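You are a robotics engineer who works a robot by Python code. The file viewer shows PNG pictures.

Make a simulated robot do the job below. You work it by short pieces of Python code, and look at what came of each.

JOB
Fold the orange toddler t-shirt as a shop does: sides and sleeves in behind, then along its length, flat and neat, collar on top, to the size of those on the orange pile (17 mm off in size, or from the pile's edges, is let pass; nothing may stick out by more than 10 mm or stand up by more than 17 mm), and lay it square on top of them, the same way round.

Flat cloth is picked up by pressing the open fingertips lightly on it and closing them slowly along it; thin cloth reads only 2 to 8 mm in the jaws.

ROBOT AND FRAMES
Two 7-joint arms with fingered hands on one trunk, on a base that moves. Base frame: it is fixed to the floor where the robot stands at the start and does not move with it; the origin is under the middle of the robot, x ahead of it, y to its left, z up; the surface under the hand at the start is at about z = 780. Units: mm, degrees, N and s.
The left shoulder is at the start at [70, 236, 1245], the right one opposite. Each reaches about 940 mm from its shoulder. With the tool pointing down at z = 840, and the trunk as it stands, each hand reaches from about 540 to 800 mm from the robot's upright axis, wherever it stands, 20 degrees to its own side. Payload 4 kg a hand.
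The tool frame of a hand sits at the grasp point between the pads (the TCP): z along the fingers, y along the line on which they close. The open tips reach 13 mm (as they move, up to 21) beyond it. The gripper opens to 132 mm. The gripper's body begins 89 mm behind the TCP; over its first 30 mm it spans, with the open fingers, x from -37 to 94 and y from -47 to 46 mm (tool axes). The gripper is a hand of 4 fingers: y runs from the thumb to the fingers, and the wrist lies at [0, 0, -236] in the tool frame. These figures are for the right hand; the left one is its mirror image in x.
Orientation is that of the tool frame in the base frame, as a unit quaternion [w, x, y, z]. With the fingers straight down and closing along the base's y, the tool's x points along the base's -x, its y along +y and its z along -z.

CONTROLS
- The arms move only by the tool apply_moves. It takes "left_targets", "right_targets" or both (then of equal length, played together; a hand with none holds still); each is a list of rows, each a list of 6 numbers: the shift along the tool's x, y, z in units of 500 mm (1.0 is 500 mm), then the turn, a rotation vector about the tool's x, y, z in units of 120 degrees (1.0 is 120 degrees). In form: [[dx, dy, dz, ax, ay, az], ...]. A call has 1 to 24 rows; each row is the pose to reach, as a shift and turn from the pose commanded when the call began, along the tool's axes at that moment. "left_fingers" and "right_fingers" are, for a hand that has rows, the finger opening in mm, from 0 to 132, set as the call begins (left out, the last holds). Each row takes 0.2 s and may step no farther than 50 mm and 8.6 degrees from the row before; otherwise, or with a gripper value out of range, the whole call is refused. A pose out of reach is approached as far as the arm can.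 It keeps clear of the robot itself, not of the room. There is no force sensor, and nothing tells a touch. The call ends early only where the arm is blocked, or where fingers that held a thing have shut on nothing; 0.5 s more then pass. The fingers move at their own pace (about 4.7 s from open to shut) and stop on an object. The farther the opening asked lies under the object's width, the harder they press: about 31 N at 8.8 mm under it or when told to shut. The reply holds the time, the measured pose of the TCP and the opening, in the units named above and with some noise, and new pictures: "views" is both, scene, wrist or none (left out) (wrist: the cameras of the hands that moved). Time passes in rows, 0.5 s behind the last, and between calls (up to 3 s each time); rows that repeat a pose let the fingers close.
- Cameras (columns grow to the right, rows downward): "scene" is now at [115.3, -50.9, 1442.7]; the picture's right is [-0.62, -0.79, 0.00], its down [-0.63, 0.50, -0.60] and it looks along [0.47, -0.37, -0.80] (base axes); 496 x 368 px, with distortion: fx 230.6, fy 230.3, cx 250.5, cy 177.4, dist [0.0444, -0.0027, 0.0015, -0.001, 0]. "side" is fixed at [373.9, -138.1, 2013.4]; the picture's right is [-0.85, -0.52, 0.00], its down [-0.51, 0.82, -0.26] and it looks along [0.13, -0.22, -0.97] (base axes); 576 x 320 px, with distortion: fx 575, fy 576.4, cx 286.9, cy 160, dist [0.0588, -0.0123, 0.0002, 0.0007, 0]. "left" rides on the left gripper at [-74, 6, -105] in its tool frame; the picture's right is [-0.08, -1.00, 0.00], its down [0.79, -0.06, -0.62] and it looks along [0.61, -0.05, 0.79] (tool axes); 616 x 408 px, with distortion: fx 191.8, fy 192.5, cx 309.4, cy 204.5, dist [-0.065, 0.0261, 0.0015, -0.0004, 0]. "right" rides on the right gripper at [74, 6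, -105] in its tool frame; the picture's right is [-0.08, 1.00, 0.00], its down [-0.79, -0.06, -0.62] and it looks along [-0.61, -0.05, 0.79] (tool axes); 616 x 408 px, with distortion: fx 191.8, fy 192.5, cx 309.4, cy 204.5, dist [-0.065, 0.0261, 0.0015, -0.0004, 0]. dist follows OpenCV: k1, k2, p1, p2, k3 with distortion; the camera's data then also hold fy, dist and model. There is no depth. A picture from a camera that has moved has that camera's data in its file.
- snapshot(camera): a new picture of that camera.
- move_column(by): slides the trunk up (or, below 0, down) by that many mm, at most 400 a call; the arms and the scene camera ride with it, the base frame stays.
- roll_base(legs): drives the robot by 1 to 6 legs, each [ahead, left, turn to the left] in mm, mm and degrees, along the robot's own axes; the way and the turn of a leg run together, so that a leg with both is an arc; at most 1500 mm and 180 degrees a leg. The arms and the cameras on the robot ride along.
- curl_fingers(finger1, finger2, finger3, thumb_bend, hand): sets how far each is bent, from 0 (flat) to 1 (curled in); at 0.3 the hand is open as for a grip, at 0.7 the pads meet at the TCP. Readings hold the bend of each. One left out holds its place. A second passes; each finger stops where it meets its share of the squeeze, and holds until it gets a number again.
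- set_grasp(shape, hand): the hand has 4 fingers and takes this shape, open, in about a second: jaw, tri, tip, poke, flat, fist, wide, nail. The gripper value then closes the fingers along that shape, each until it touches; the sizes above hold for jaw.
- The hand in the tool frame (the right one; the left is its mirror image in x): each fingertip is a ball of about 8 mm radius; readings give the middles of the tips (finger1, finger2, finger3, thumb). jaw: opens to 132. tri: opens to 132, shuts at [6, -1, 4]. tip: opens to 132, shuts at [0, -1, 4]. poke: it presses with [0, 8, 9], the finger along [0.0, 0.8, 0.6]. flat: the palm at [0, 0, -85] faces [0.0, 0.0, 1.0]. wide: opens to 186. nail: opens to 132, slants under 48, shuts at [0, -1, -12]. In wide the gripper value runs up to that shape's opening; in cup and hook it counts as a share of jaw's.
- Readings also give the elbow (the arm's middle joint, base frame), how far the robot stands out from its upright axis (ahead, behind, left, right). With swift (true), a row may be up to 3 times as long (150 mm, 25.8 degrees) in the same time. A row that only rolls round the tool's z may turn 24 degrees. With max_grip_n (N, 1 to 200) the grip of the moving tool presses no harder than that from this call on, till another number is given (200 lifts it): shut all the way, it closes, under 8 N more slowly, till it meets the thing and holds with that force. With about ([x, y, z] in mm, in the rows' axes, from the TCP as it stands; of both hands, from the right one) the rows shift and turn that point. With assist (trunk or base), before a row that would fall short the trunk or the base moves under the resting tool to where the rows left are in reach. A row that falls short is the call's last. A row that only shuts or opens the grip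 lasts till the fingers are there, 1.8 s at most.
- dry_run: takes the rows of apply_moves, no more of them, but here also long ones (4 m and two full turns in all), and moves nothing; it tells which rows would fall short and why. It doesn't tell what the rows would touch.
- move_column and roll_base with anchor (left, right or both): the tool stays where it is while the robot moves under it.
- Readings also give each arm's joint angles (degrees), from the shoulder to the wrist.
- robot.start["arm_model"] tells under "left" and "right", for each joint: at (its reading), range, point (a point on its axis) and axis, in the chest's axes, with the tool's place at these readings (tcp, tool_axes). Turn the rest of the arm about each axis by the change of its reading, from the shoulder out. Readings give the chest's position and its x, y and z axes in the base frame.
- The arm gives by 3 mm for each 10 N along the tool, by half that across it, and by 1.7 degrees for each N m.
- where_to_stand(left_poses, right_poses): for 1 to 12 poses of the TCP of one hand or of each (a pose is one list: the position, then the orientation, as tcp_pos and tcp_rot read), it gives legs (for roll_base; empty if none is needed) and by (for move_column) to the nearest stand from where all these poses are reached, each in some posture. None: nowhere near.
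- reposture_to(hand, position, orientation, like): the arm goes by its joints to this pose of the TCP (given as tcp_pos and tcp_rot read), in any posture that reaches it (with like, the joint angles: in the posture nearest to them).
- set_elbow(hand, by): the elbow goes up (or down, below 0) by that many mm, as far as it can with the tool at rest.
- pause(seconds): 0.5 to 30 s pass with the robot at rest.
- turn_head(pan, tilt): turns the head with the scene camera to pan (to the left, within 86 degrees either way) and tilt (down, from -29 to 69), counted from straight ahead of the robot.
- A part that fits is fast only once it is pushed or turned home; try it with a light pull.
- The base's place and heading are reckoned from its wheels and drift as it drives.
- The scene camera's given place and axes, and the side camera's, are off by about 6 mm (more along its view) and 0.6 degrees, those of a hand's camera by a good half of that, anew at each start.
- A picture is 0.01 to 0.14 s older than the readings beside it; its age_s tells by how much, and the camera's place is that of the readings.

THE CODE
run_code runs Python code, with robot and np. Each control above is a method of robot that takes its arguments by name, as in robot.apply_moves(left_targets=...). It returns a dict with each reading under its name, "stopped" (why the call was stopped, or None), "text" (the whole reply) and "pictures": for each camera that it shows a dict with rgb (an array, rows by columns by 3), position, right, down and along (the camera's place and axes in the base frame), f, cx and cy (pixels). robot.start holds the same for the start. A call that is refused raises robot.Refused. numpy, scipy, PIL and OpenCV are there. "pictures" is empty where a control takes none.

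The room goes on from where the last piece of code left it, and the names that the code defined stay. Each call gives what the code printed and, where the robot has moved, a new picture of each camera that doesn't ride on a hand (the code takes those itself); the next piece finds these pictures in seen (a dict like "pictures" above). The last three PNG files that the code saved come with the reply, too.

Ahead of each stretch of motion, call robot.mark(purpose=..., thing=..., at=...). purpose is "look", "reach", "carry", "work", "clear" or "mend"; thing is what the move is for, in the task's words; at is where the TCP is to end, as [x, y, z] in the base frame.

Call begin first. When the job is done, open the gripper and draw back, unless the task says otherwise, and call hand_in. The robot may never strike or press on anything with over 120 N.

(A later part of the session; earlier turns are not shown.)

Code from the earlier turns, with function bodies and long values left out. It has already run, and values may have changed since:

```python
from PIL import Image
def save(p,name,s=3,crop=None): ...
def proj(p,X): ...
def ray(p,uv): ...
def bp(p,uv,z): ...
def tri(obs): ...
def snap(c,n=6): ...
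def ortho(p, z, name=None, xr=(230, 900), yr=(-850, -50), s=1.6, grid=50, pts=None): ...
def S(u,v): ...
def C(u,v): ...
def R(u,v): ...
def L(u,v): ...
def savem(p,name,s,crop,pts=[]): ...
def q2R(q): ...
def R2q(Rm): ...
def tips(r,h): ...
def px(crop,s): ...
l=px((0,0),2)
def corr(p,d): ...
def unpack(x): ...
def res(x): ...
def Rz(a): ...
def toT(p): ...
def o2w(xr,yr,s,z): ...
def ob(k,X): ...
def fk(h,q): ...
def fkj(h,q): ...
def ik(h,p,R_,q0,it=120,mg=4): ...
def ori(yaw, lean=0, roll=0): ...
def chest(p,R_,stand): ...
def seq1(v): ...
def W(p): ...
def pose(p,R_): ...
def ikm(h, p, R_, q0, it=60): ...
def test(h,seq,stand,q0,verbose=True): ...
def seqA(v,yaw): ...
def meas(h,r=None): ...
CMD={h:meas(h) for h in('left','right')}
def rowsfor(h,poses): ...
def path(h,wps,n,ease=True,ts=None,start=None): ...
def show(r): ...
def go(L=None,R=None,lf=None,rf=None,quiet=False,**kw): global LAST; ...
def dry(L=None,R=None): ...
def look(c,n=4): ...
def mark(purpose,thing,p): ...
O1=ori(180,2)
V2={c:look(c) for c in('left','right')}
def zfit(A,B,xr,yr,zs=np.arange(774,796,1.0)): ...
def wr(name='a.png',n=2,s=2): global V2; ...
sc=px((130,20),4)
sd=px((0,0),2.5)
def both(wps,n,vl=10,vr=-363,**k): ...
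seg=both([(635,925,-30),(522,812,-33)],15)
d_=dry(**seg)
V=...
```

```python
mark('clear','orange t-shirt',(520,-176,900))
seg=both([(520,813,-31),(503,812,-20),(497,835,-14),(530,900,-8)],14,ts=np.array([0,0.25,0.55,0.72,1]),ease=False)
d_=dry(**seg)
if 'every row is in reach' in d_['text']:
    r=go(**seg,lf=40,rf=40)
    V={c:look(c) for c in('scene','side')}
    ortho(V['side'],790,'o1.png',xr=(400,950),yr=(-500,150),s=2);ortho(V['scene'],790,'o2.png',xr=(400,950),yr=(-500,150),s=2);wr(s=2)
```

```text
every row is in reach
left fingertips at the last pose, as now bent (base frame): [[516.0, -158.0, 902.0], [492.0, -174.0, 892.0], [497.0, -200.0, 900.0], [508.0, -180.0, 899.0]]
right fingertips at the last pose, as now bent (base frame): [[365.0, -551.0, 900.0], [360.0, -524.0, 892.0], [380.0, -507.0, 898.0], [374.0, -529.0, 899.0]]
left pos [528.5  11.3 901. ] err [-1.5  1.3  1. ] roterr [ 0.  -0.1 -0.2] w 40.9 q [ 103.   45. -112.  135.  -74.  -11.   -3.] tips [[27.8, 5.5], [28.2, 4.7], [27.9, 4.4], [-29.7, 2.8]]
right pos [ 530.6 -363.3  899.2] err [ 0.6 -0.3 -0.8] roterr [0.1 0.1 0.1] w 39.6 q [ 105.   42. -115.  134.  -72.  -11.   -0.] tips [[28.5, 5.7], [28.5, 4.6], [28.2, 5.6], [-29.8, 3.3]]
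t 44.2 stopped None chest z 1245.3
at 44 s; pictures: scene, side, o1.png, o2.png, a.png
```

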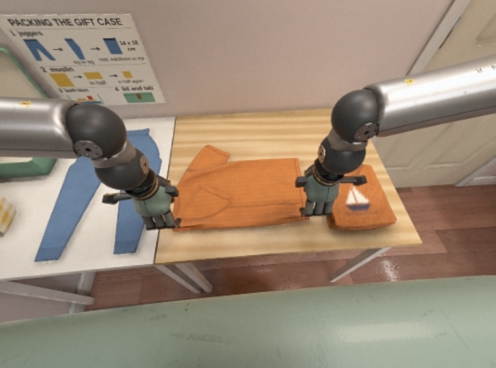

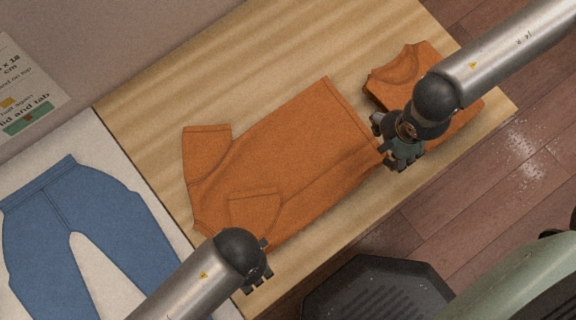

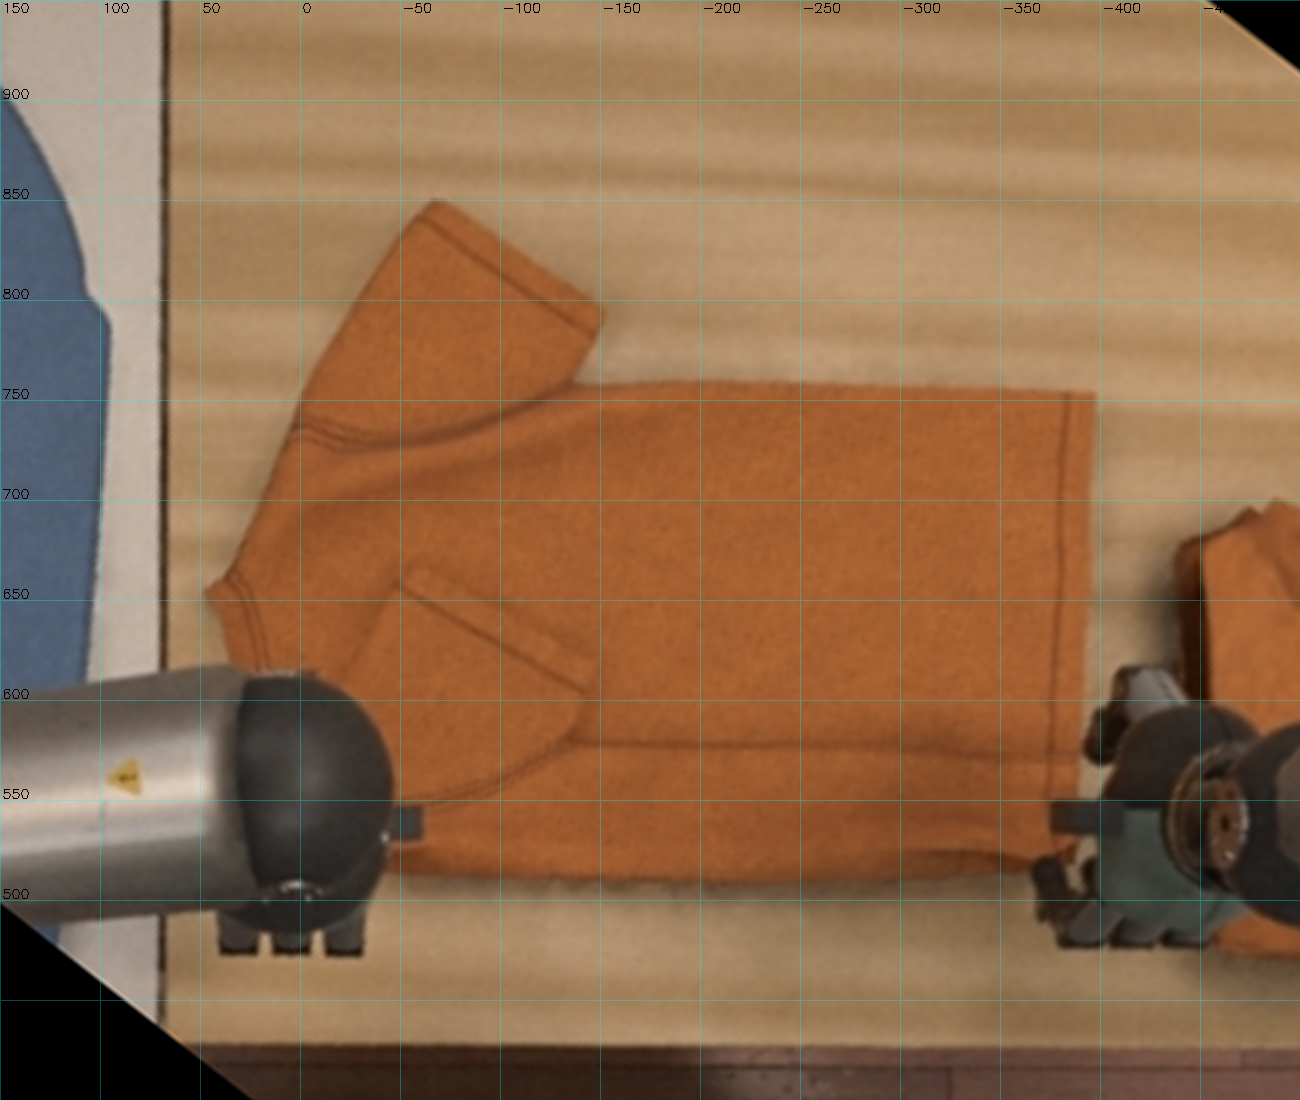

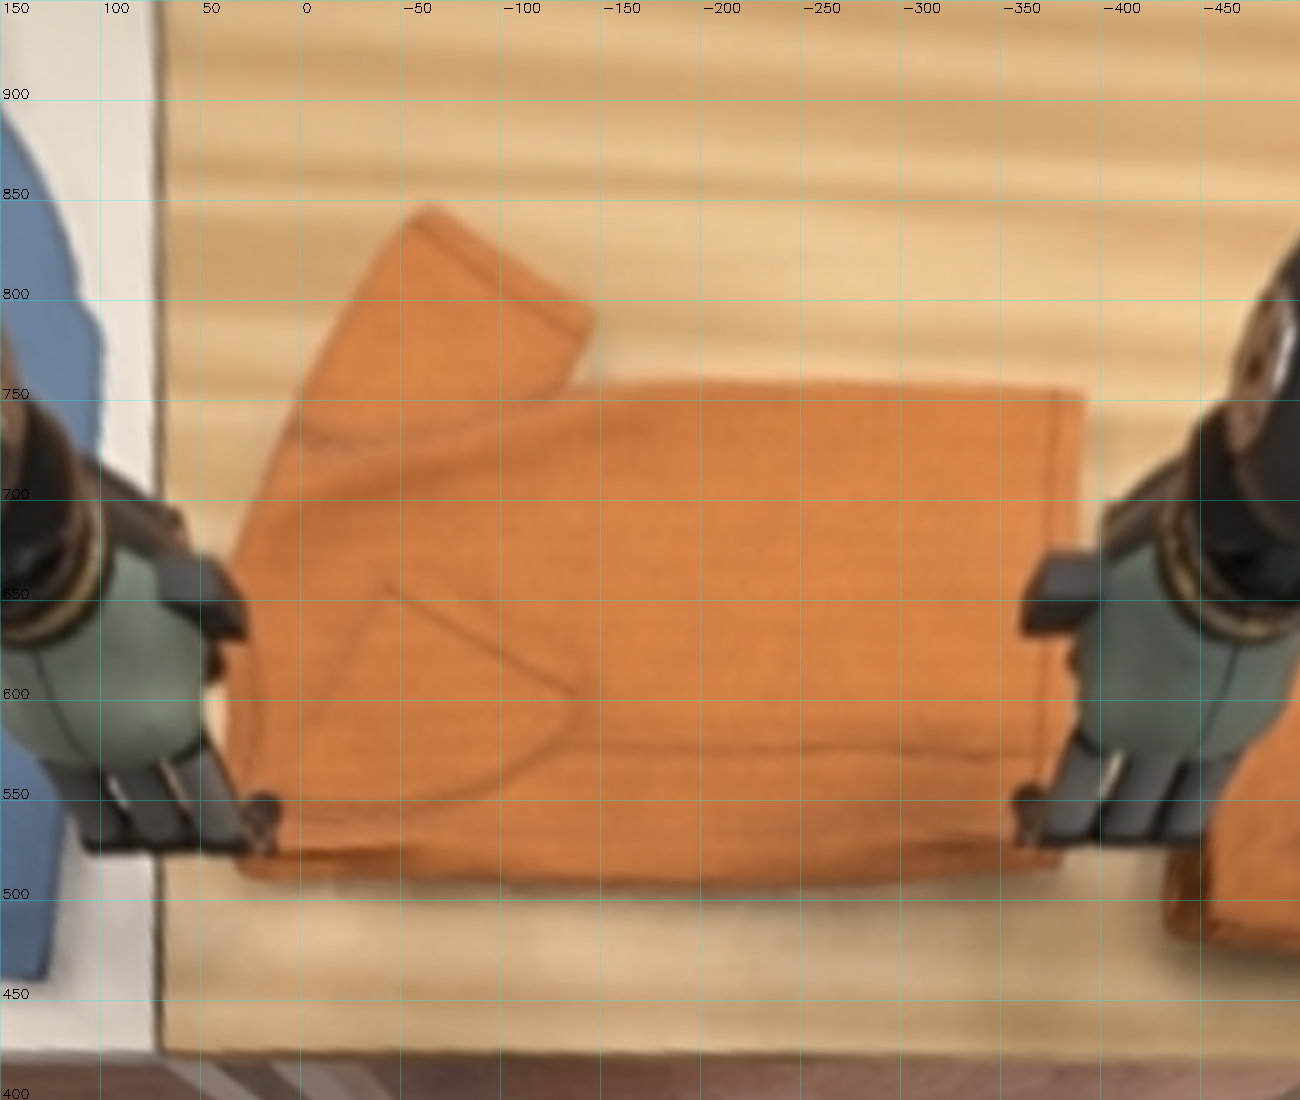

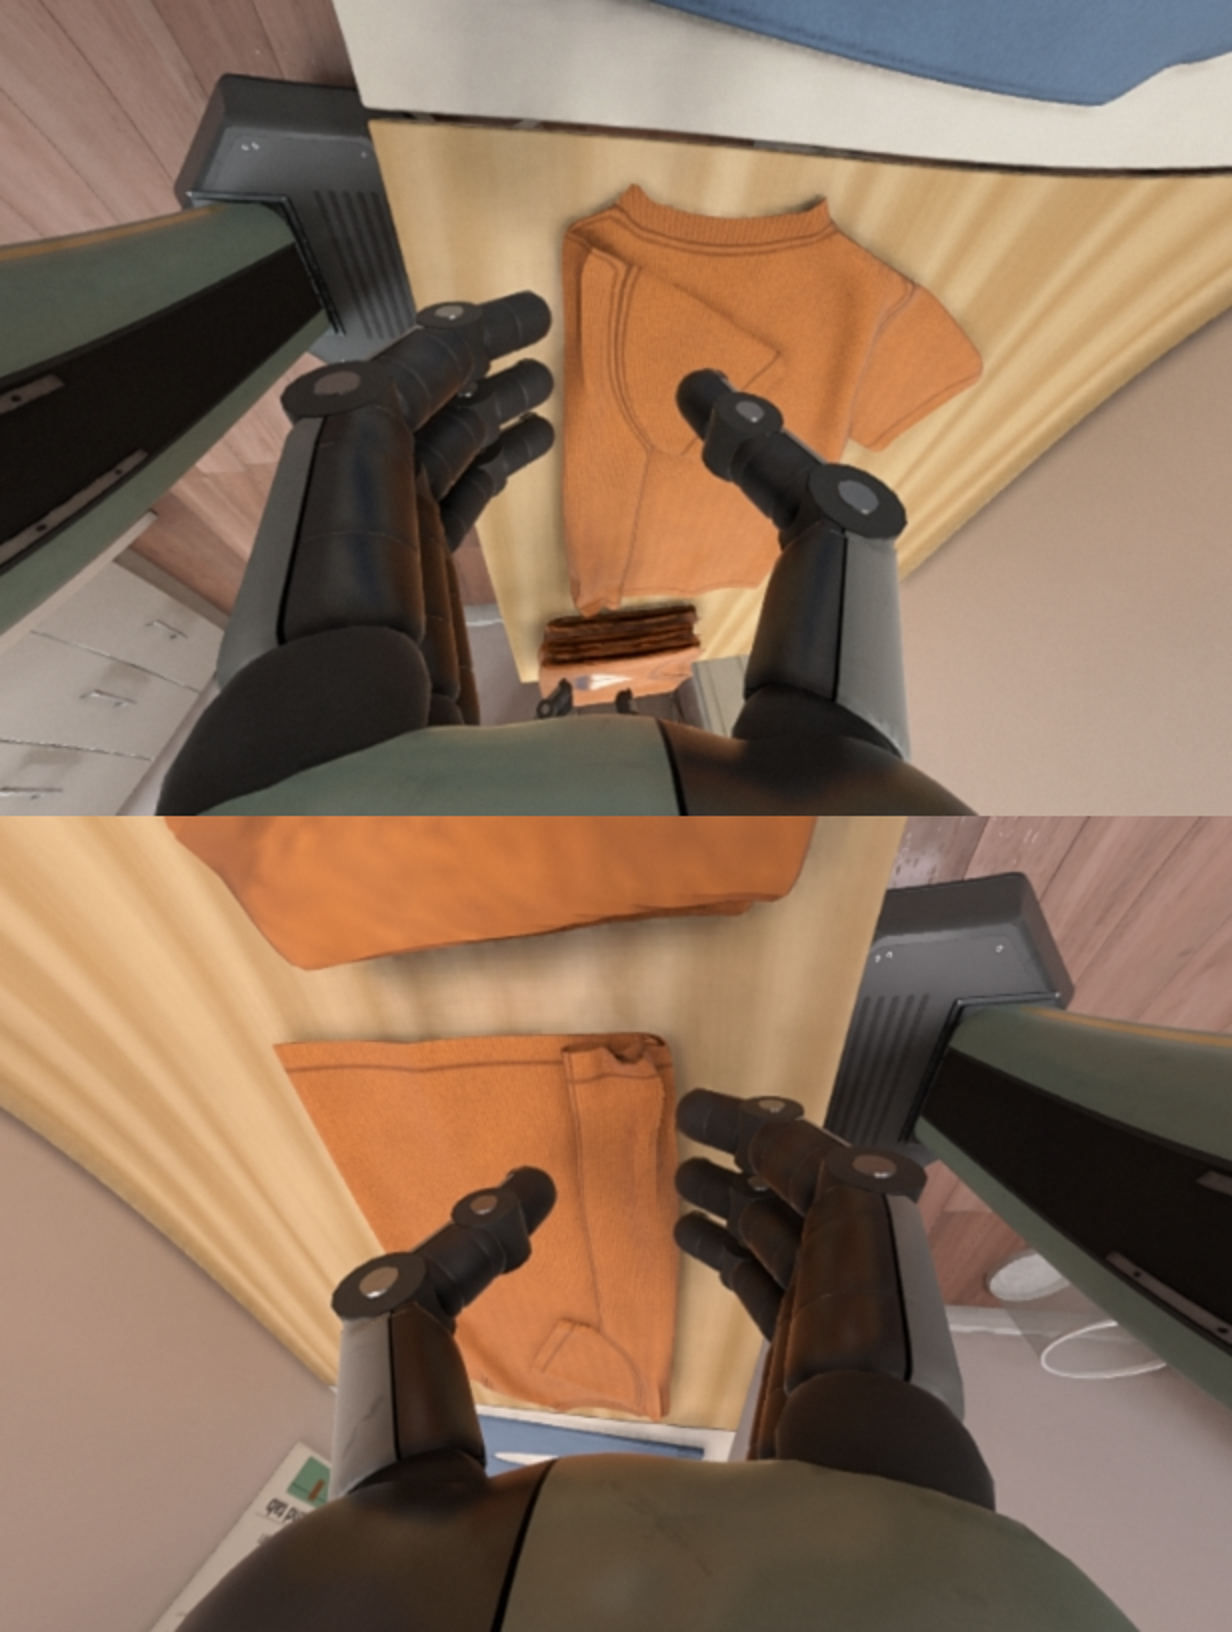

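```python
V2={c:look(c,6) for c in('left','right')};V={c:look(c,8) for c in('scene','side')}
savem(V2['right'],'a.png',7,(230,90,370,220))
savem(V2['left'],'b.png',6,(260,80,500,330))
savem(V['scene'],'c.png',8,(160,135,330,240))
```

```text
at 44 s; pictures: a.png, b.png, c.png
```

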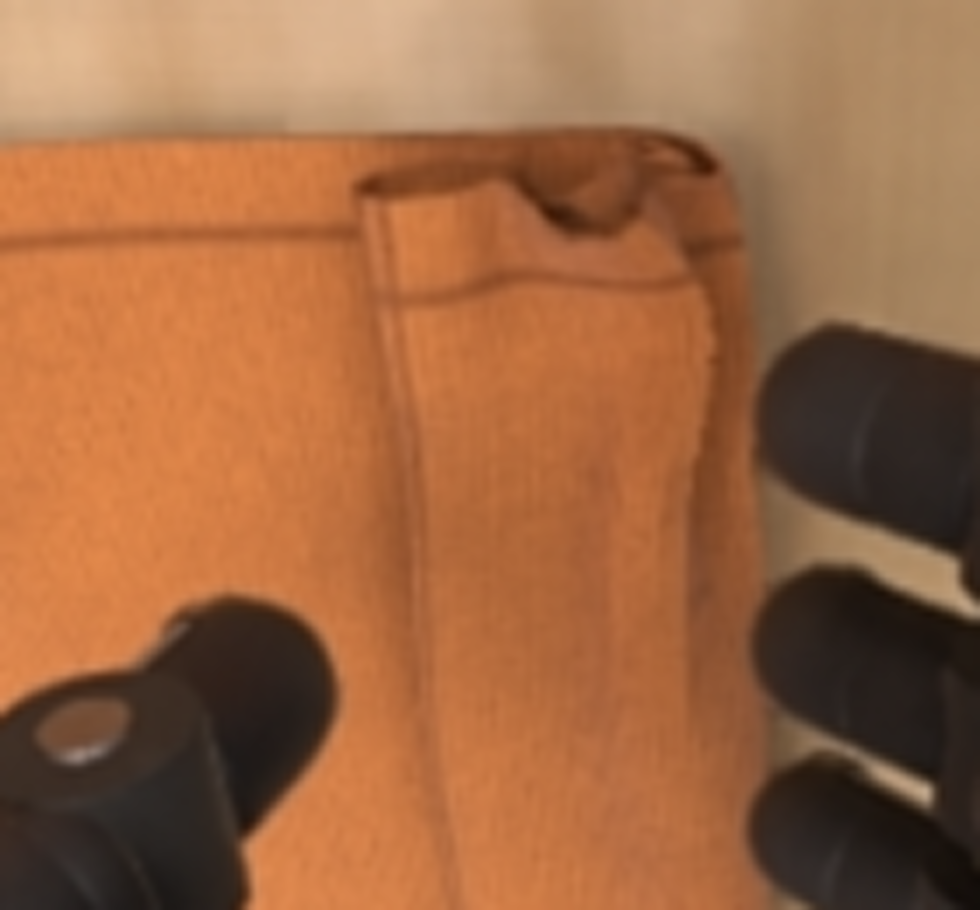

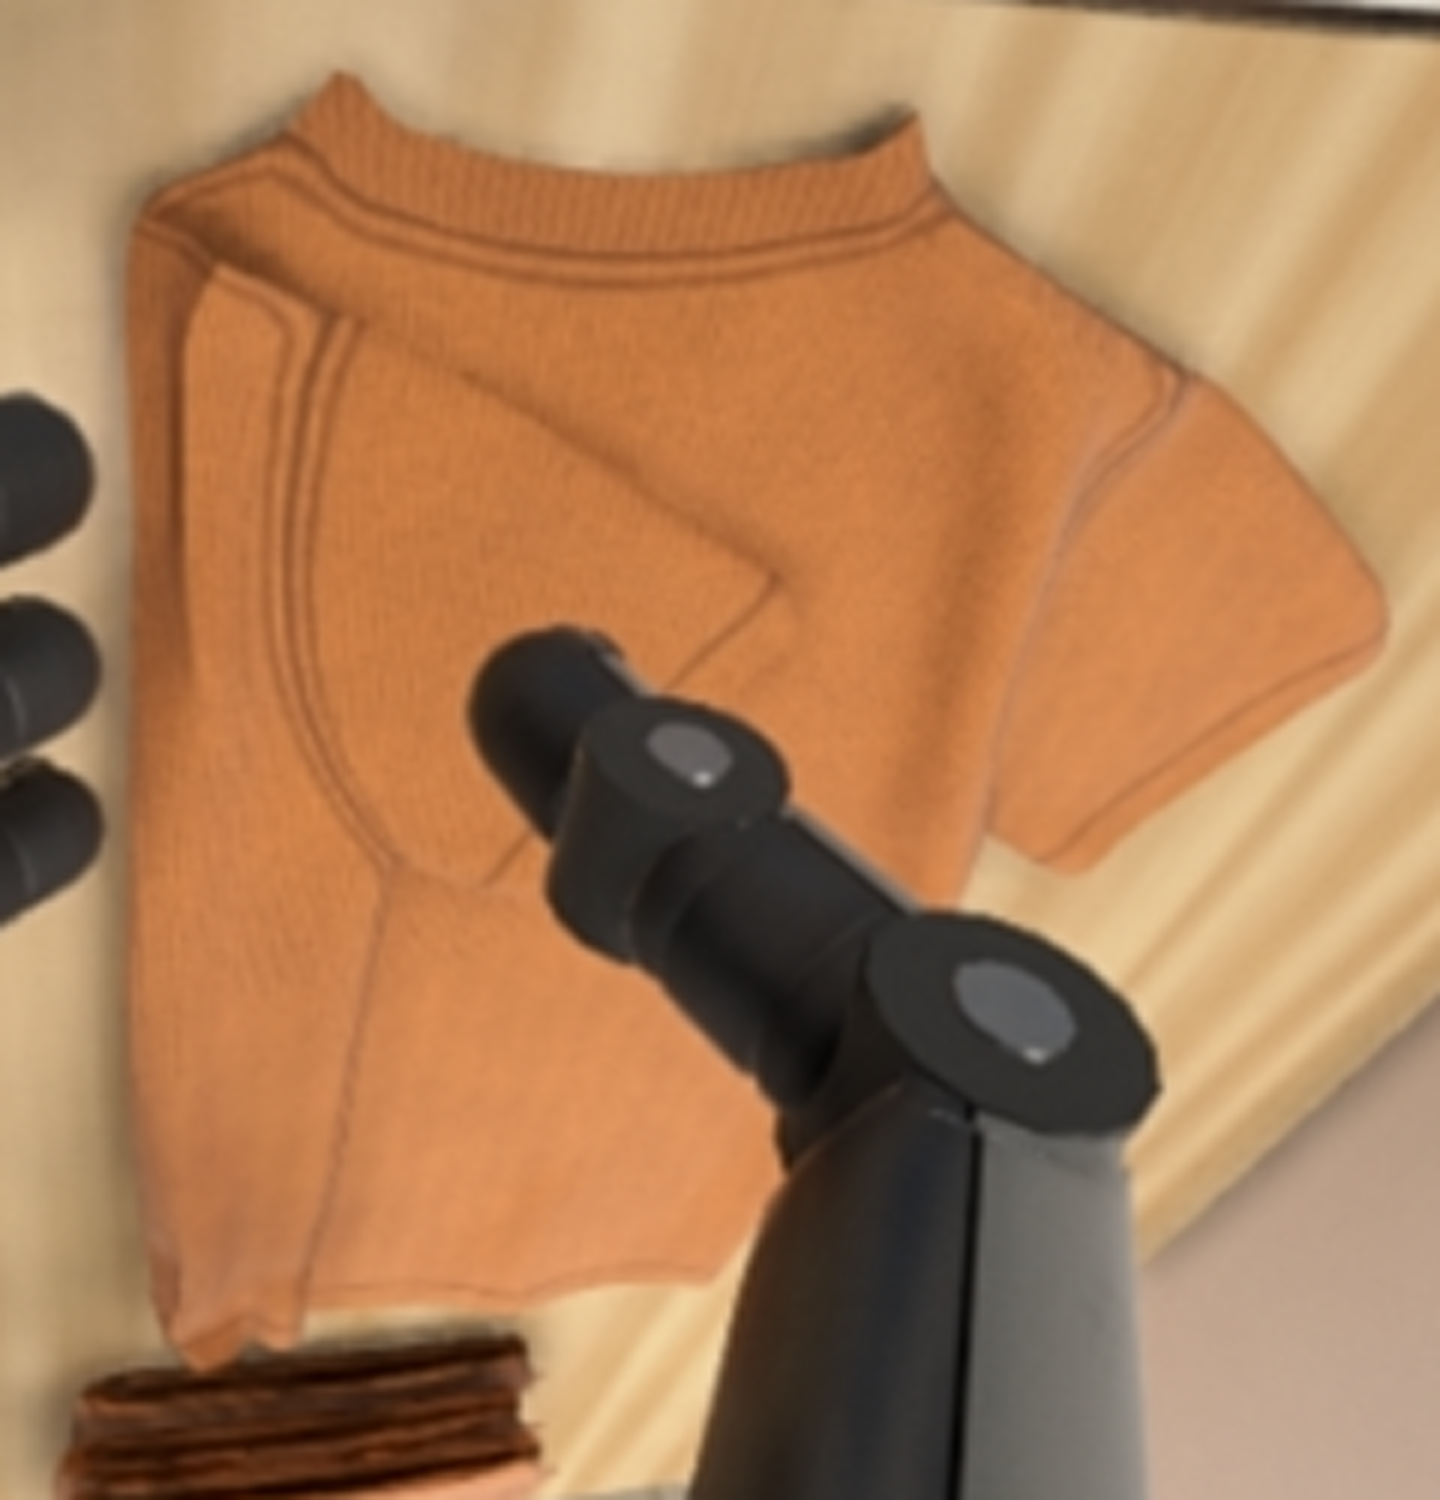

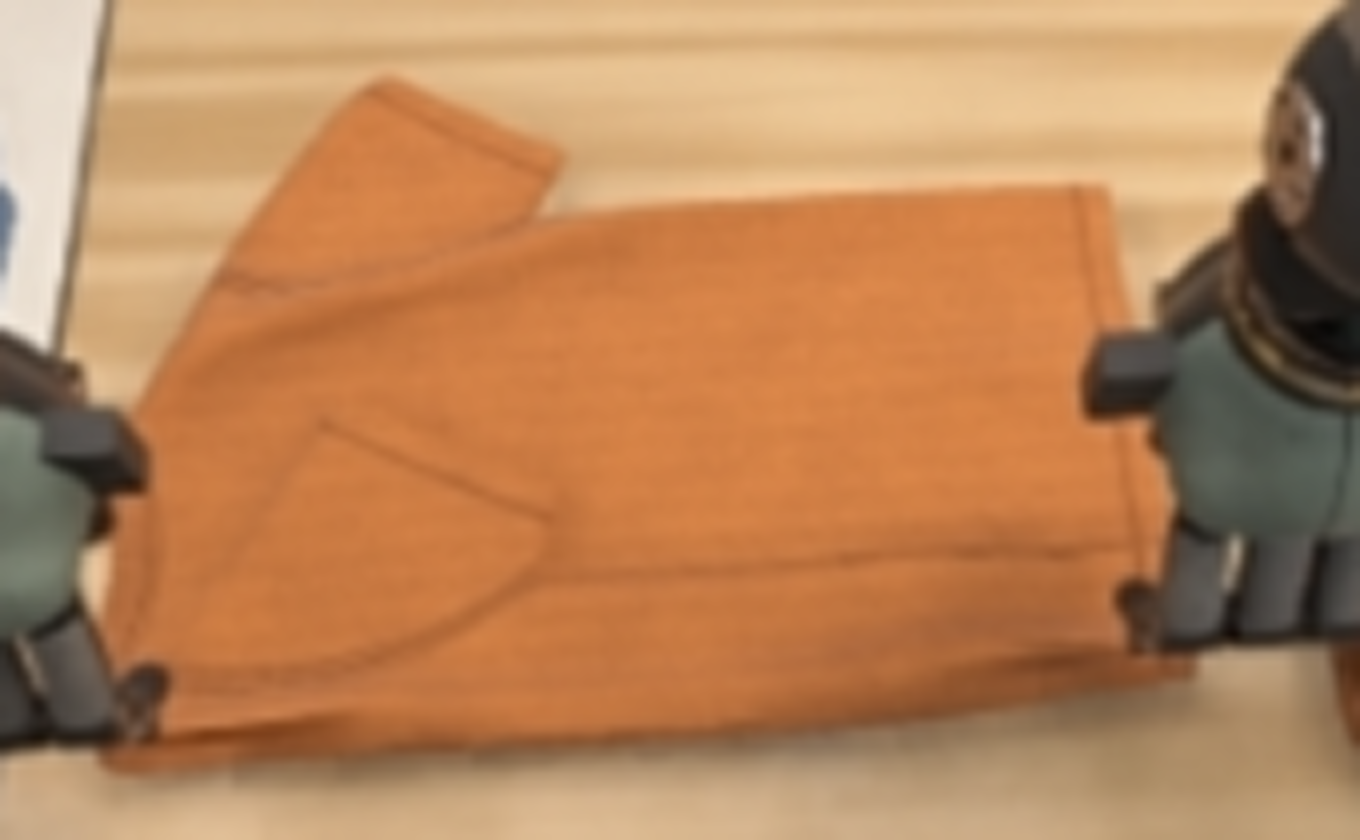

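```python
ra=px((230,90),7);lb=px((260,80),6);sc=px((160,135),8)
print('flap corner',tri([(V2['right'],ra(357,186)),(V2['left'],lb(295,1345))]))
print('peak',tri([(V2['right'],ra(585,228)),(V2['left'],lb(255,1322))]),tri([(V2['right'],ra(660,205)),(V2['left'],lb(205,1367))]))
print('hem far corner',tri([(V2['right'],l(275,1044-816)),(V2['left'],lb(715,1280)),(V['scene'],sc(1108,184))]))
print('sleeve tip',tri([(V2['left'],lb(1385,620)),(V['scene'],sc(385,75))]))
print('sleeve bot',tri([(V2['left'],lb(1080,875)),(V['scene'],sc(568,155))]))
print('seam top',tri([(V2['left'],lb(1190,372)),(V['scene'],sc(222,270))]))
print('flap sleeve tip',tri([(V2['left'],lb(778,578)),(V['scene'],sc(322,422))]))
print('flap armpit',tri([(V2['left'],lb(390,865)),(V['scene'],sc(530,575))]))
print('near shoulder',tri([(V2['left'],lb(140,215)),(V['scene'],sc(103,755))]))
ortho(V2['left'],790,'o1.png',xr=(480,900),yr=(-200,80),s=3,grid=25)
ortho(V2['right'],790,'o2.png',xr=(480,800),yr=(-450,-200),s=3,grid=25)
```

```text
flap corner (array([ 571.7, -387.4,  797.4]), [0.7, 0.7])
peak (array([ 547.3, -377.3,  789.8]), [7.8, 7.8]) (array([ 530.5, -384.1,  803. ]), [3.7, 3.7])
hem far corner (array([ 759.5, -395.9,  785.6]), [1.5, 2.0, 1.9])
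sleeve tip (array([859.6, -61.3, 780.3]), [2.2, 2.2])
sleeve bot (array([ 798.5, -147.6,  788.7]), [4.3, 4.3])
seam top (array([747.1,   7.3, 783.5]), [2.6, 2.6])
flap sleeve tip (array([660.5, -42.3, 788.1]), [1.9, 1.9])
flap armpit (array([ 579.8, -128. ,  789.1]), [0.2, 0.2])
near shoulder (array([517.4,  31.1, 790.8]), [0.8, 0.8])
at 44 s; pictures: o1.png, o2.png
```

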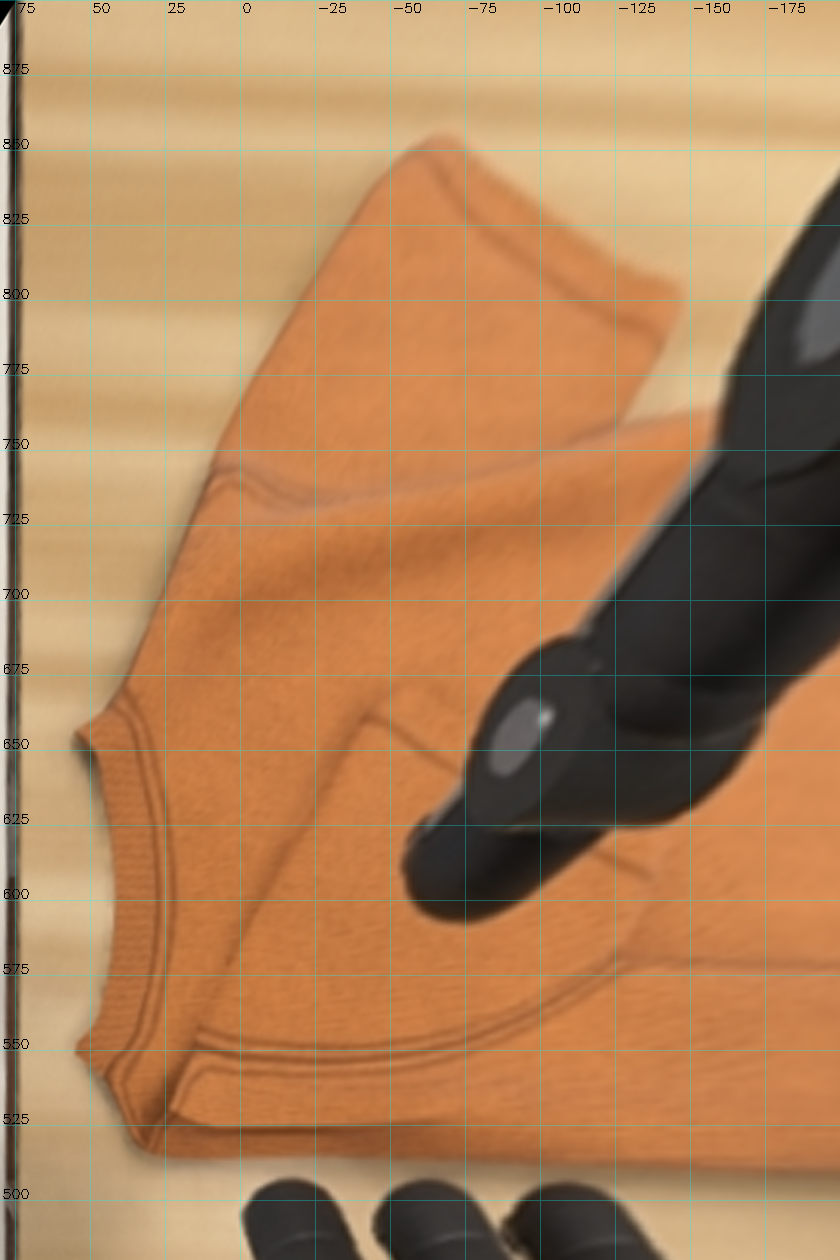

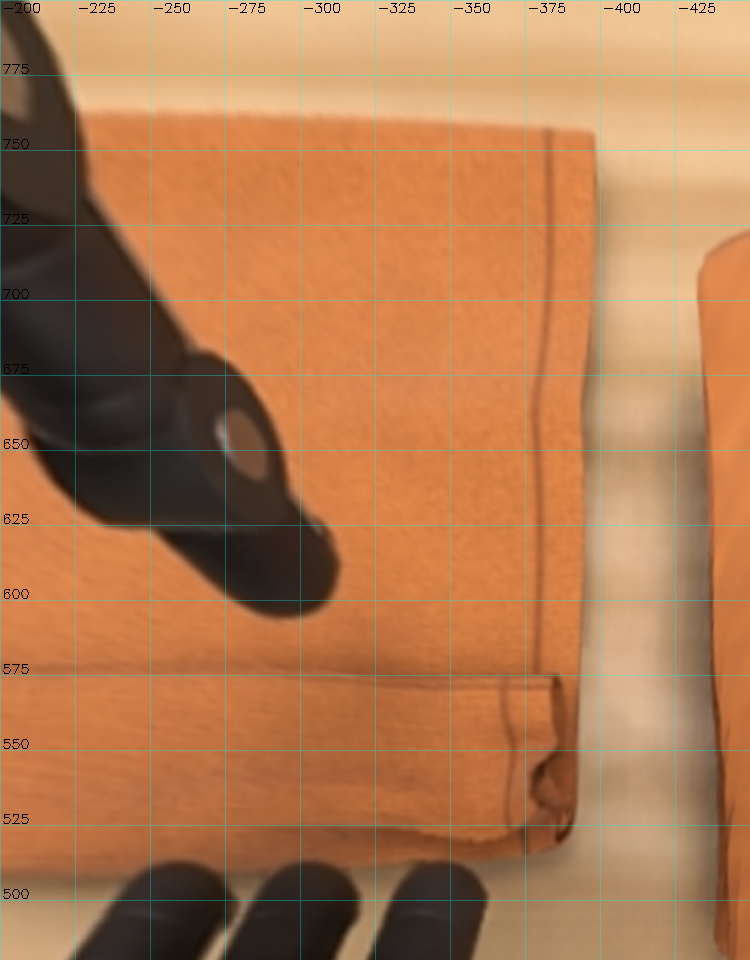

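```python
mark('work','orange t-shirt: smooth the first fold',(540,-180,802))
Lp=path('left',[((538,2,840),O1),((538,0,799),O1)],9);Rp=path('right',[((541,-361,840),O1),((541,-360,802.5),O1)],9)
d_=dry(L=Lp,R=Rp)
if 'every row is in reach' in d_['text']:
    r=go(L=Lp,R=Rp,lf=14,rf=14)
    wr('a.png',s=1.5)
    r=go(L=[CMD['left']]*3,R=[CMD['right']]*3,lf=34,rf=34)
    wr('b.png',s=1.5)
```

```text
every row is in reach
left fingertips at the last pose, as now bent (base frame): [[485.0, -157.0, 796.0], [477.0, -179.0, 796.0], [469.0, -200.0, 796.0], [531.0, -199.0, 796.0]]
right fingertips at the last pose, as now bent (base frame): [[344.0, -540.0, 798.0], [353.0, -518.0, 798.0], [361.0, -497.0, 798.0], [406.0, -538.0, 797.0]]
left pos [536.1   1.5 799.9] err [-1.9  1.5  0.9] roterr [ 0.1 -0.1 -0.1] w 14.2 q [  91.   38. -117.  117.  -66.  -10.  -15.] tips [[14.6, 5.6], [15.1, 4.6], [15.1, 5.3], [-16.2, 3.0]]
right pos [ 541.  -360.1  802.6] err [ 0.  -0.1  0.1] roterr [-0.1  0.   0.2] w 14.2 q [  93.   37. -120.  117.  -64.   -8.  -13.] tips [[14.4, 5.1], [14.4, 5.0], [15.2, 4.9], [-15.9, 3.3]]
t 46.5 stopped None chest z 1245.4
left pos [536.4   1.5 799.9] err [-1.6  1.5  0.9] roterr [ 0.1 -0.1 -0.1] w 36.2 q [  91.   38. -117.  117.  -66.  -10.  -15.] tips [[26.5, 4.9], [24.2, 6.5], [24.5, 4.8], [-28.9, 3.1]]
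right pos [ 541.3 -359.9  801.9] err [ 0.3  0.1 -0.6] roterr [-0.1 -0.1  0.1] w 29.9 q [  93.   37. -120.  117.  -64.   -8.  -13.] tips [[20.6, 4.5], [22.9, 5.5], [26.0, 4.7], [-19.9, 2.5]]
t 48.2 stopped None chest z 1245.4
at 49 s; pictures: scene, side, a.png, b.png
```

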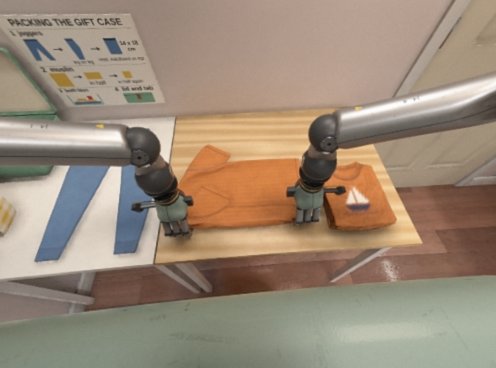

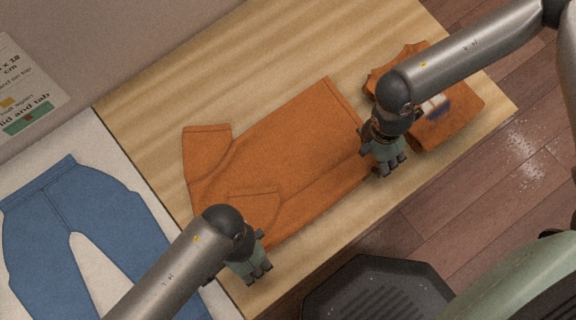

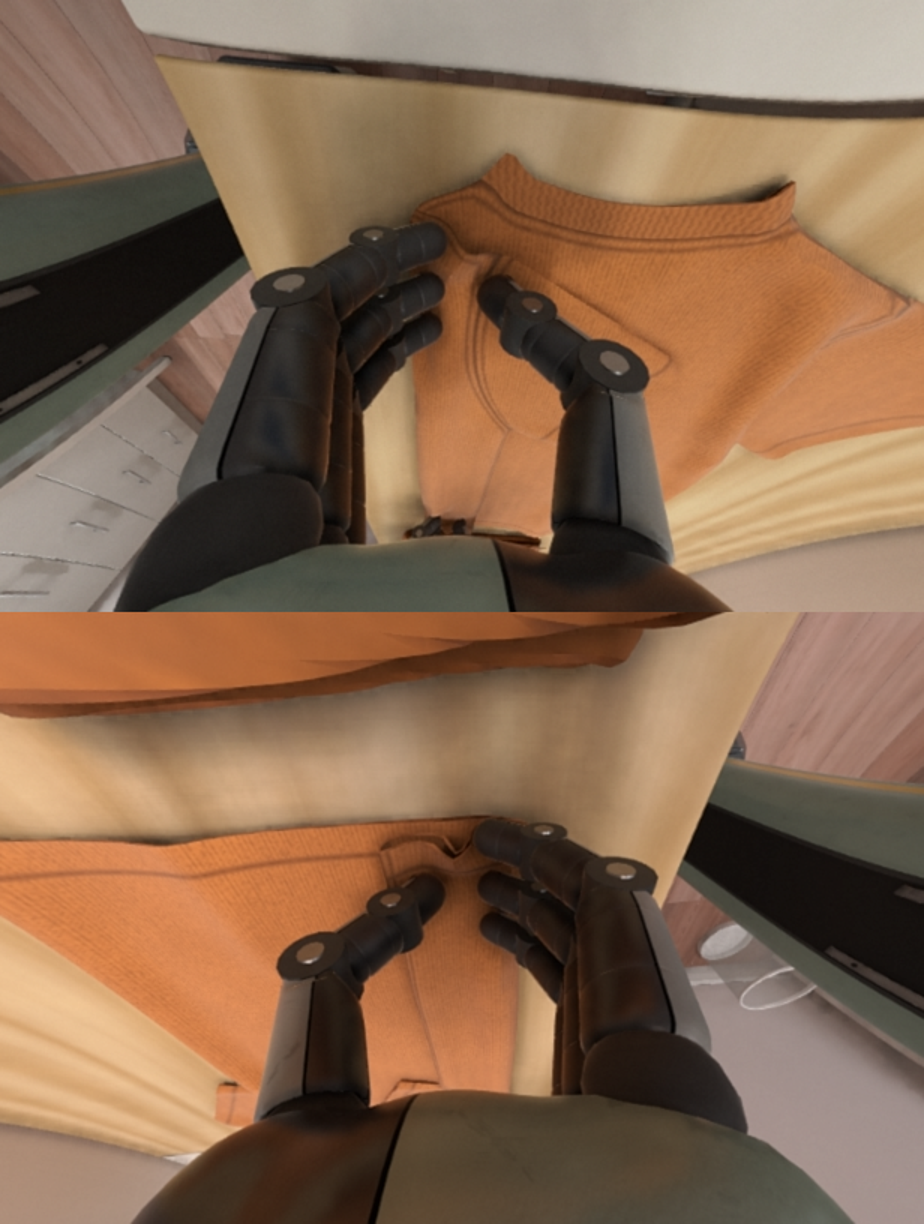

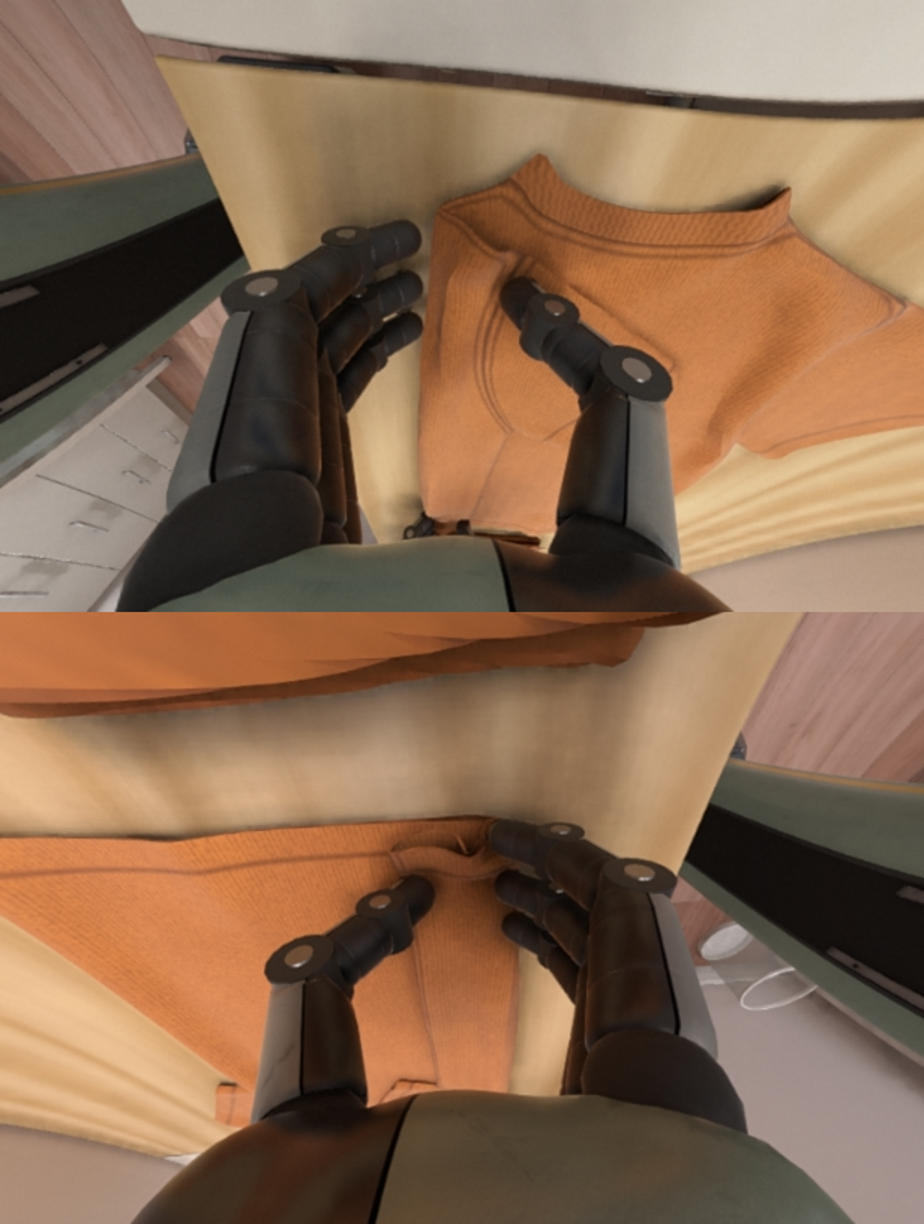

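```python
r=go(L=path('left',[((527,0,799),O1)],3),R=path('right',[((537,-360,802.5),O1)],3),quiet=True)
mark('reach','orange t-shirt: far sleeve and hem corner',(780,-218,800))
Lp=path('left',[((532,-2,845),O1),((680,-40,885),O1),((818,-70,860),O1)],15);Rp=path('right',[((540,-360,845),O1),((640,-362,885),O1),((738,-365,860),O1)],15)
d_=dry(L=Lp,R=Rp)
if 'every row is in reach' in d_['text']:
    r=go(L=Lp,R=Rp,lf=36,rf=34)
    V2={c:look(c,4) for c in('left','right')};V={c:look(c,6) for c in('scene','side')}
    A=ortho(V2['left'],788,None,xr=(480,900),yr=(-200,80),s=2.5,grid=25);B=ortho(V2['right'],788,None,xr=(480,900),yr=(-450,-200),s=2.5,grid=25)
    Image.fromarray(np.hstack([A,B])).save('o1.png')
    ortho(V['scene'],788,'o2.png',xr=(450,900),yr=(-450,100),s=2.5,grid=25)
    wr(s=1.5)
```

```text
every row is in reach
left fingertips at the last pose, as now bent (base frame): [[725.0, -323.0, 857.0], [717.0, -344.0, 856.0], [709.0, -366.0, 857.0], [764.0, -362.0, 856.0]]
right fingertips at the last pose, as now bent (base frame): [[533.0, -616.0, 856.0], [541.0, -594.0, 856.0], [545.0, -572.0, 857.0], [581.0, -610.0, 856.0]]
left pos [817.3 -67.8 860. ] err [-0.7  2.2  0. ] roterr [ 0.1  0.2 -0.1] w 35.6 q [  91.   -6. -131.   28.  -70.   37.  -51.] tips [[26.3, 5.2], [24.2, 6.5], [25.7, 4.5], [-28.1, 3.3]]
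right pos [ 737.8 -364.6  859.9] err [-0.2  0.4 -0.1] roterr [ 0.3 -0.1  0.1] w 33.8 q [  98.   23. -119.   75.  -68.   15.  -37.] tips [[25.2, 5.3], [25.2, 5.0], [24.8, 5.2], [-27.0, 4.2]]
t 53.9 stopped None chest z 1245.2
at 54 s; pictures: scene, side, o1.png, o2.png, a.png
```

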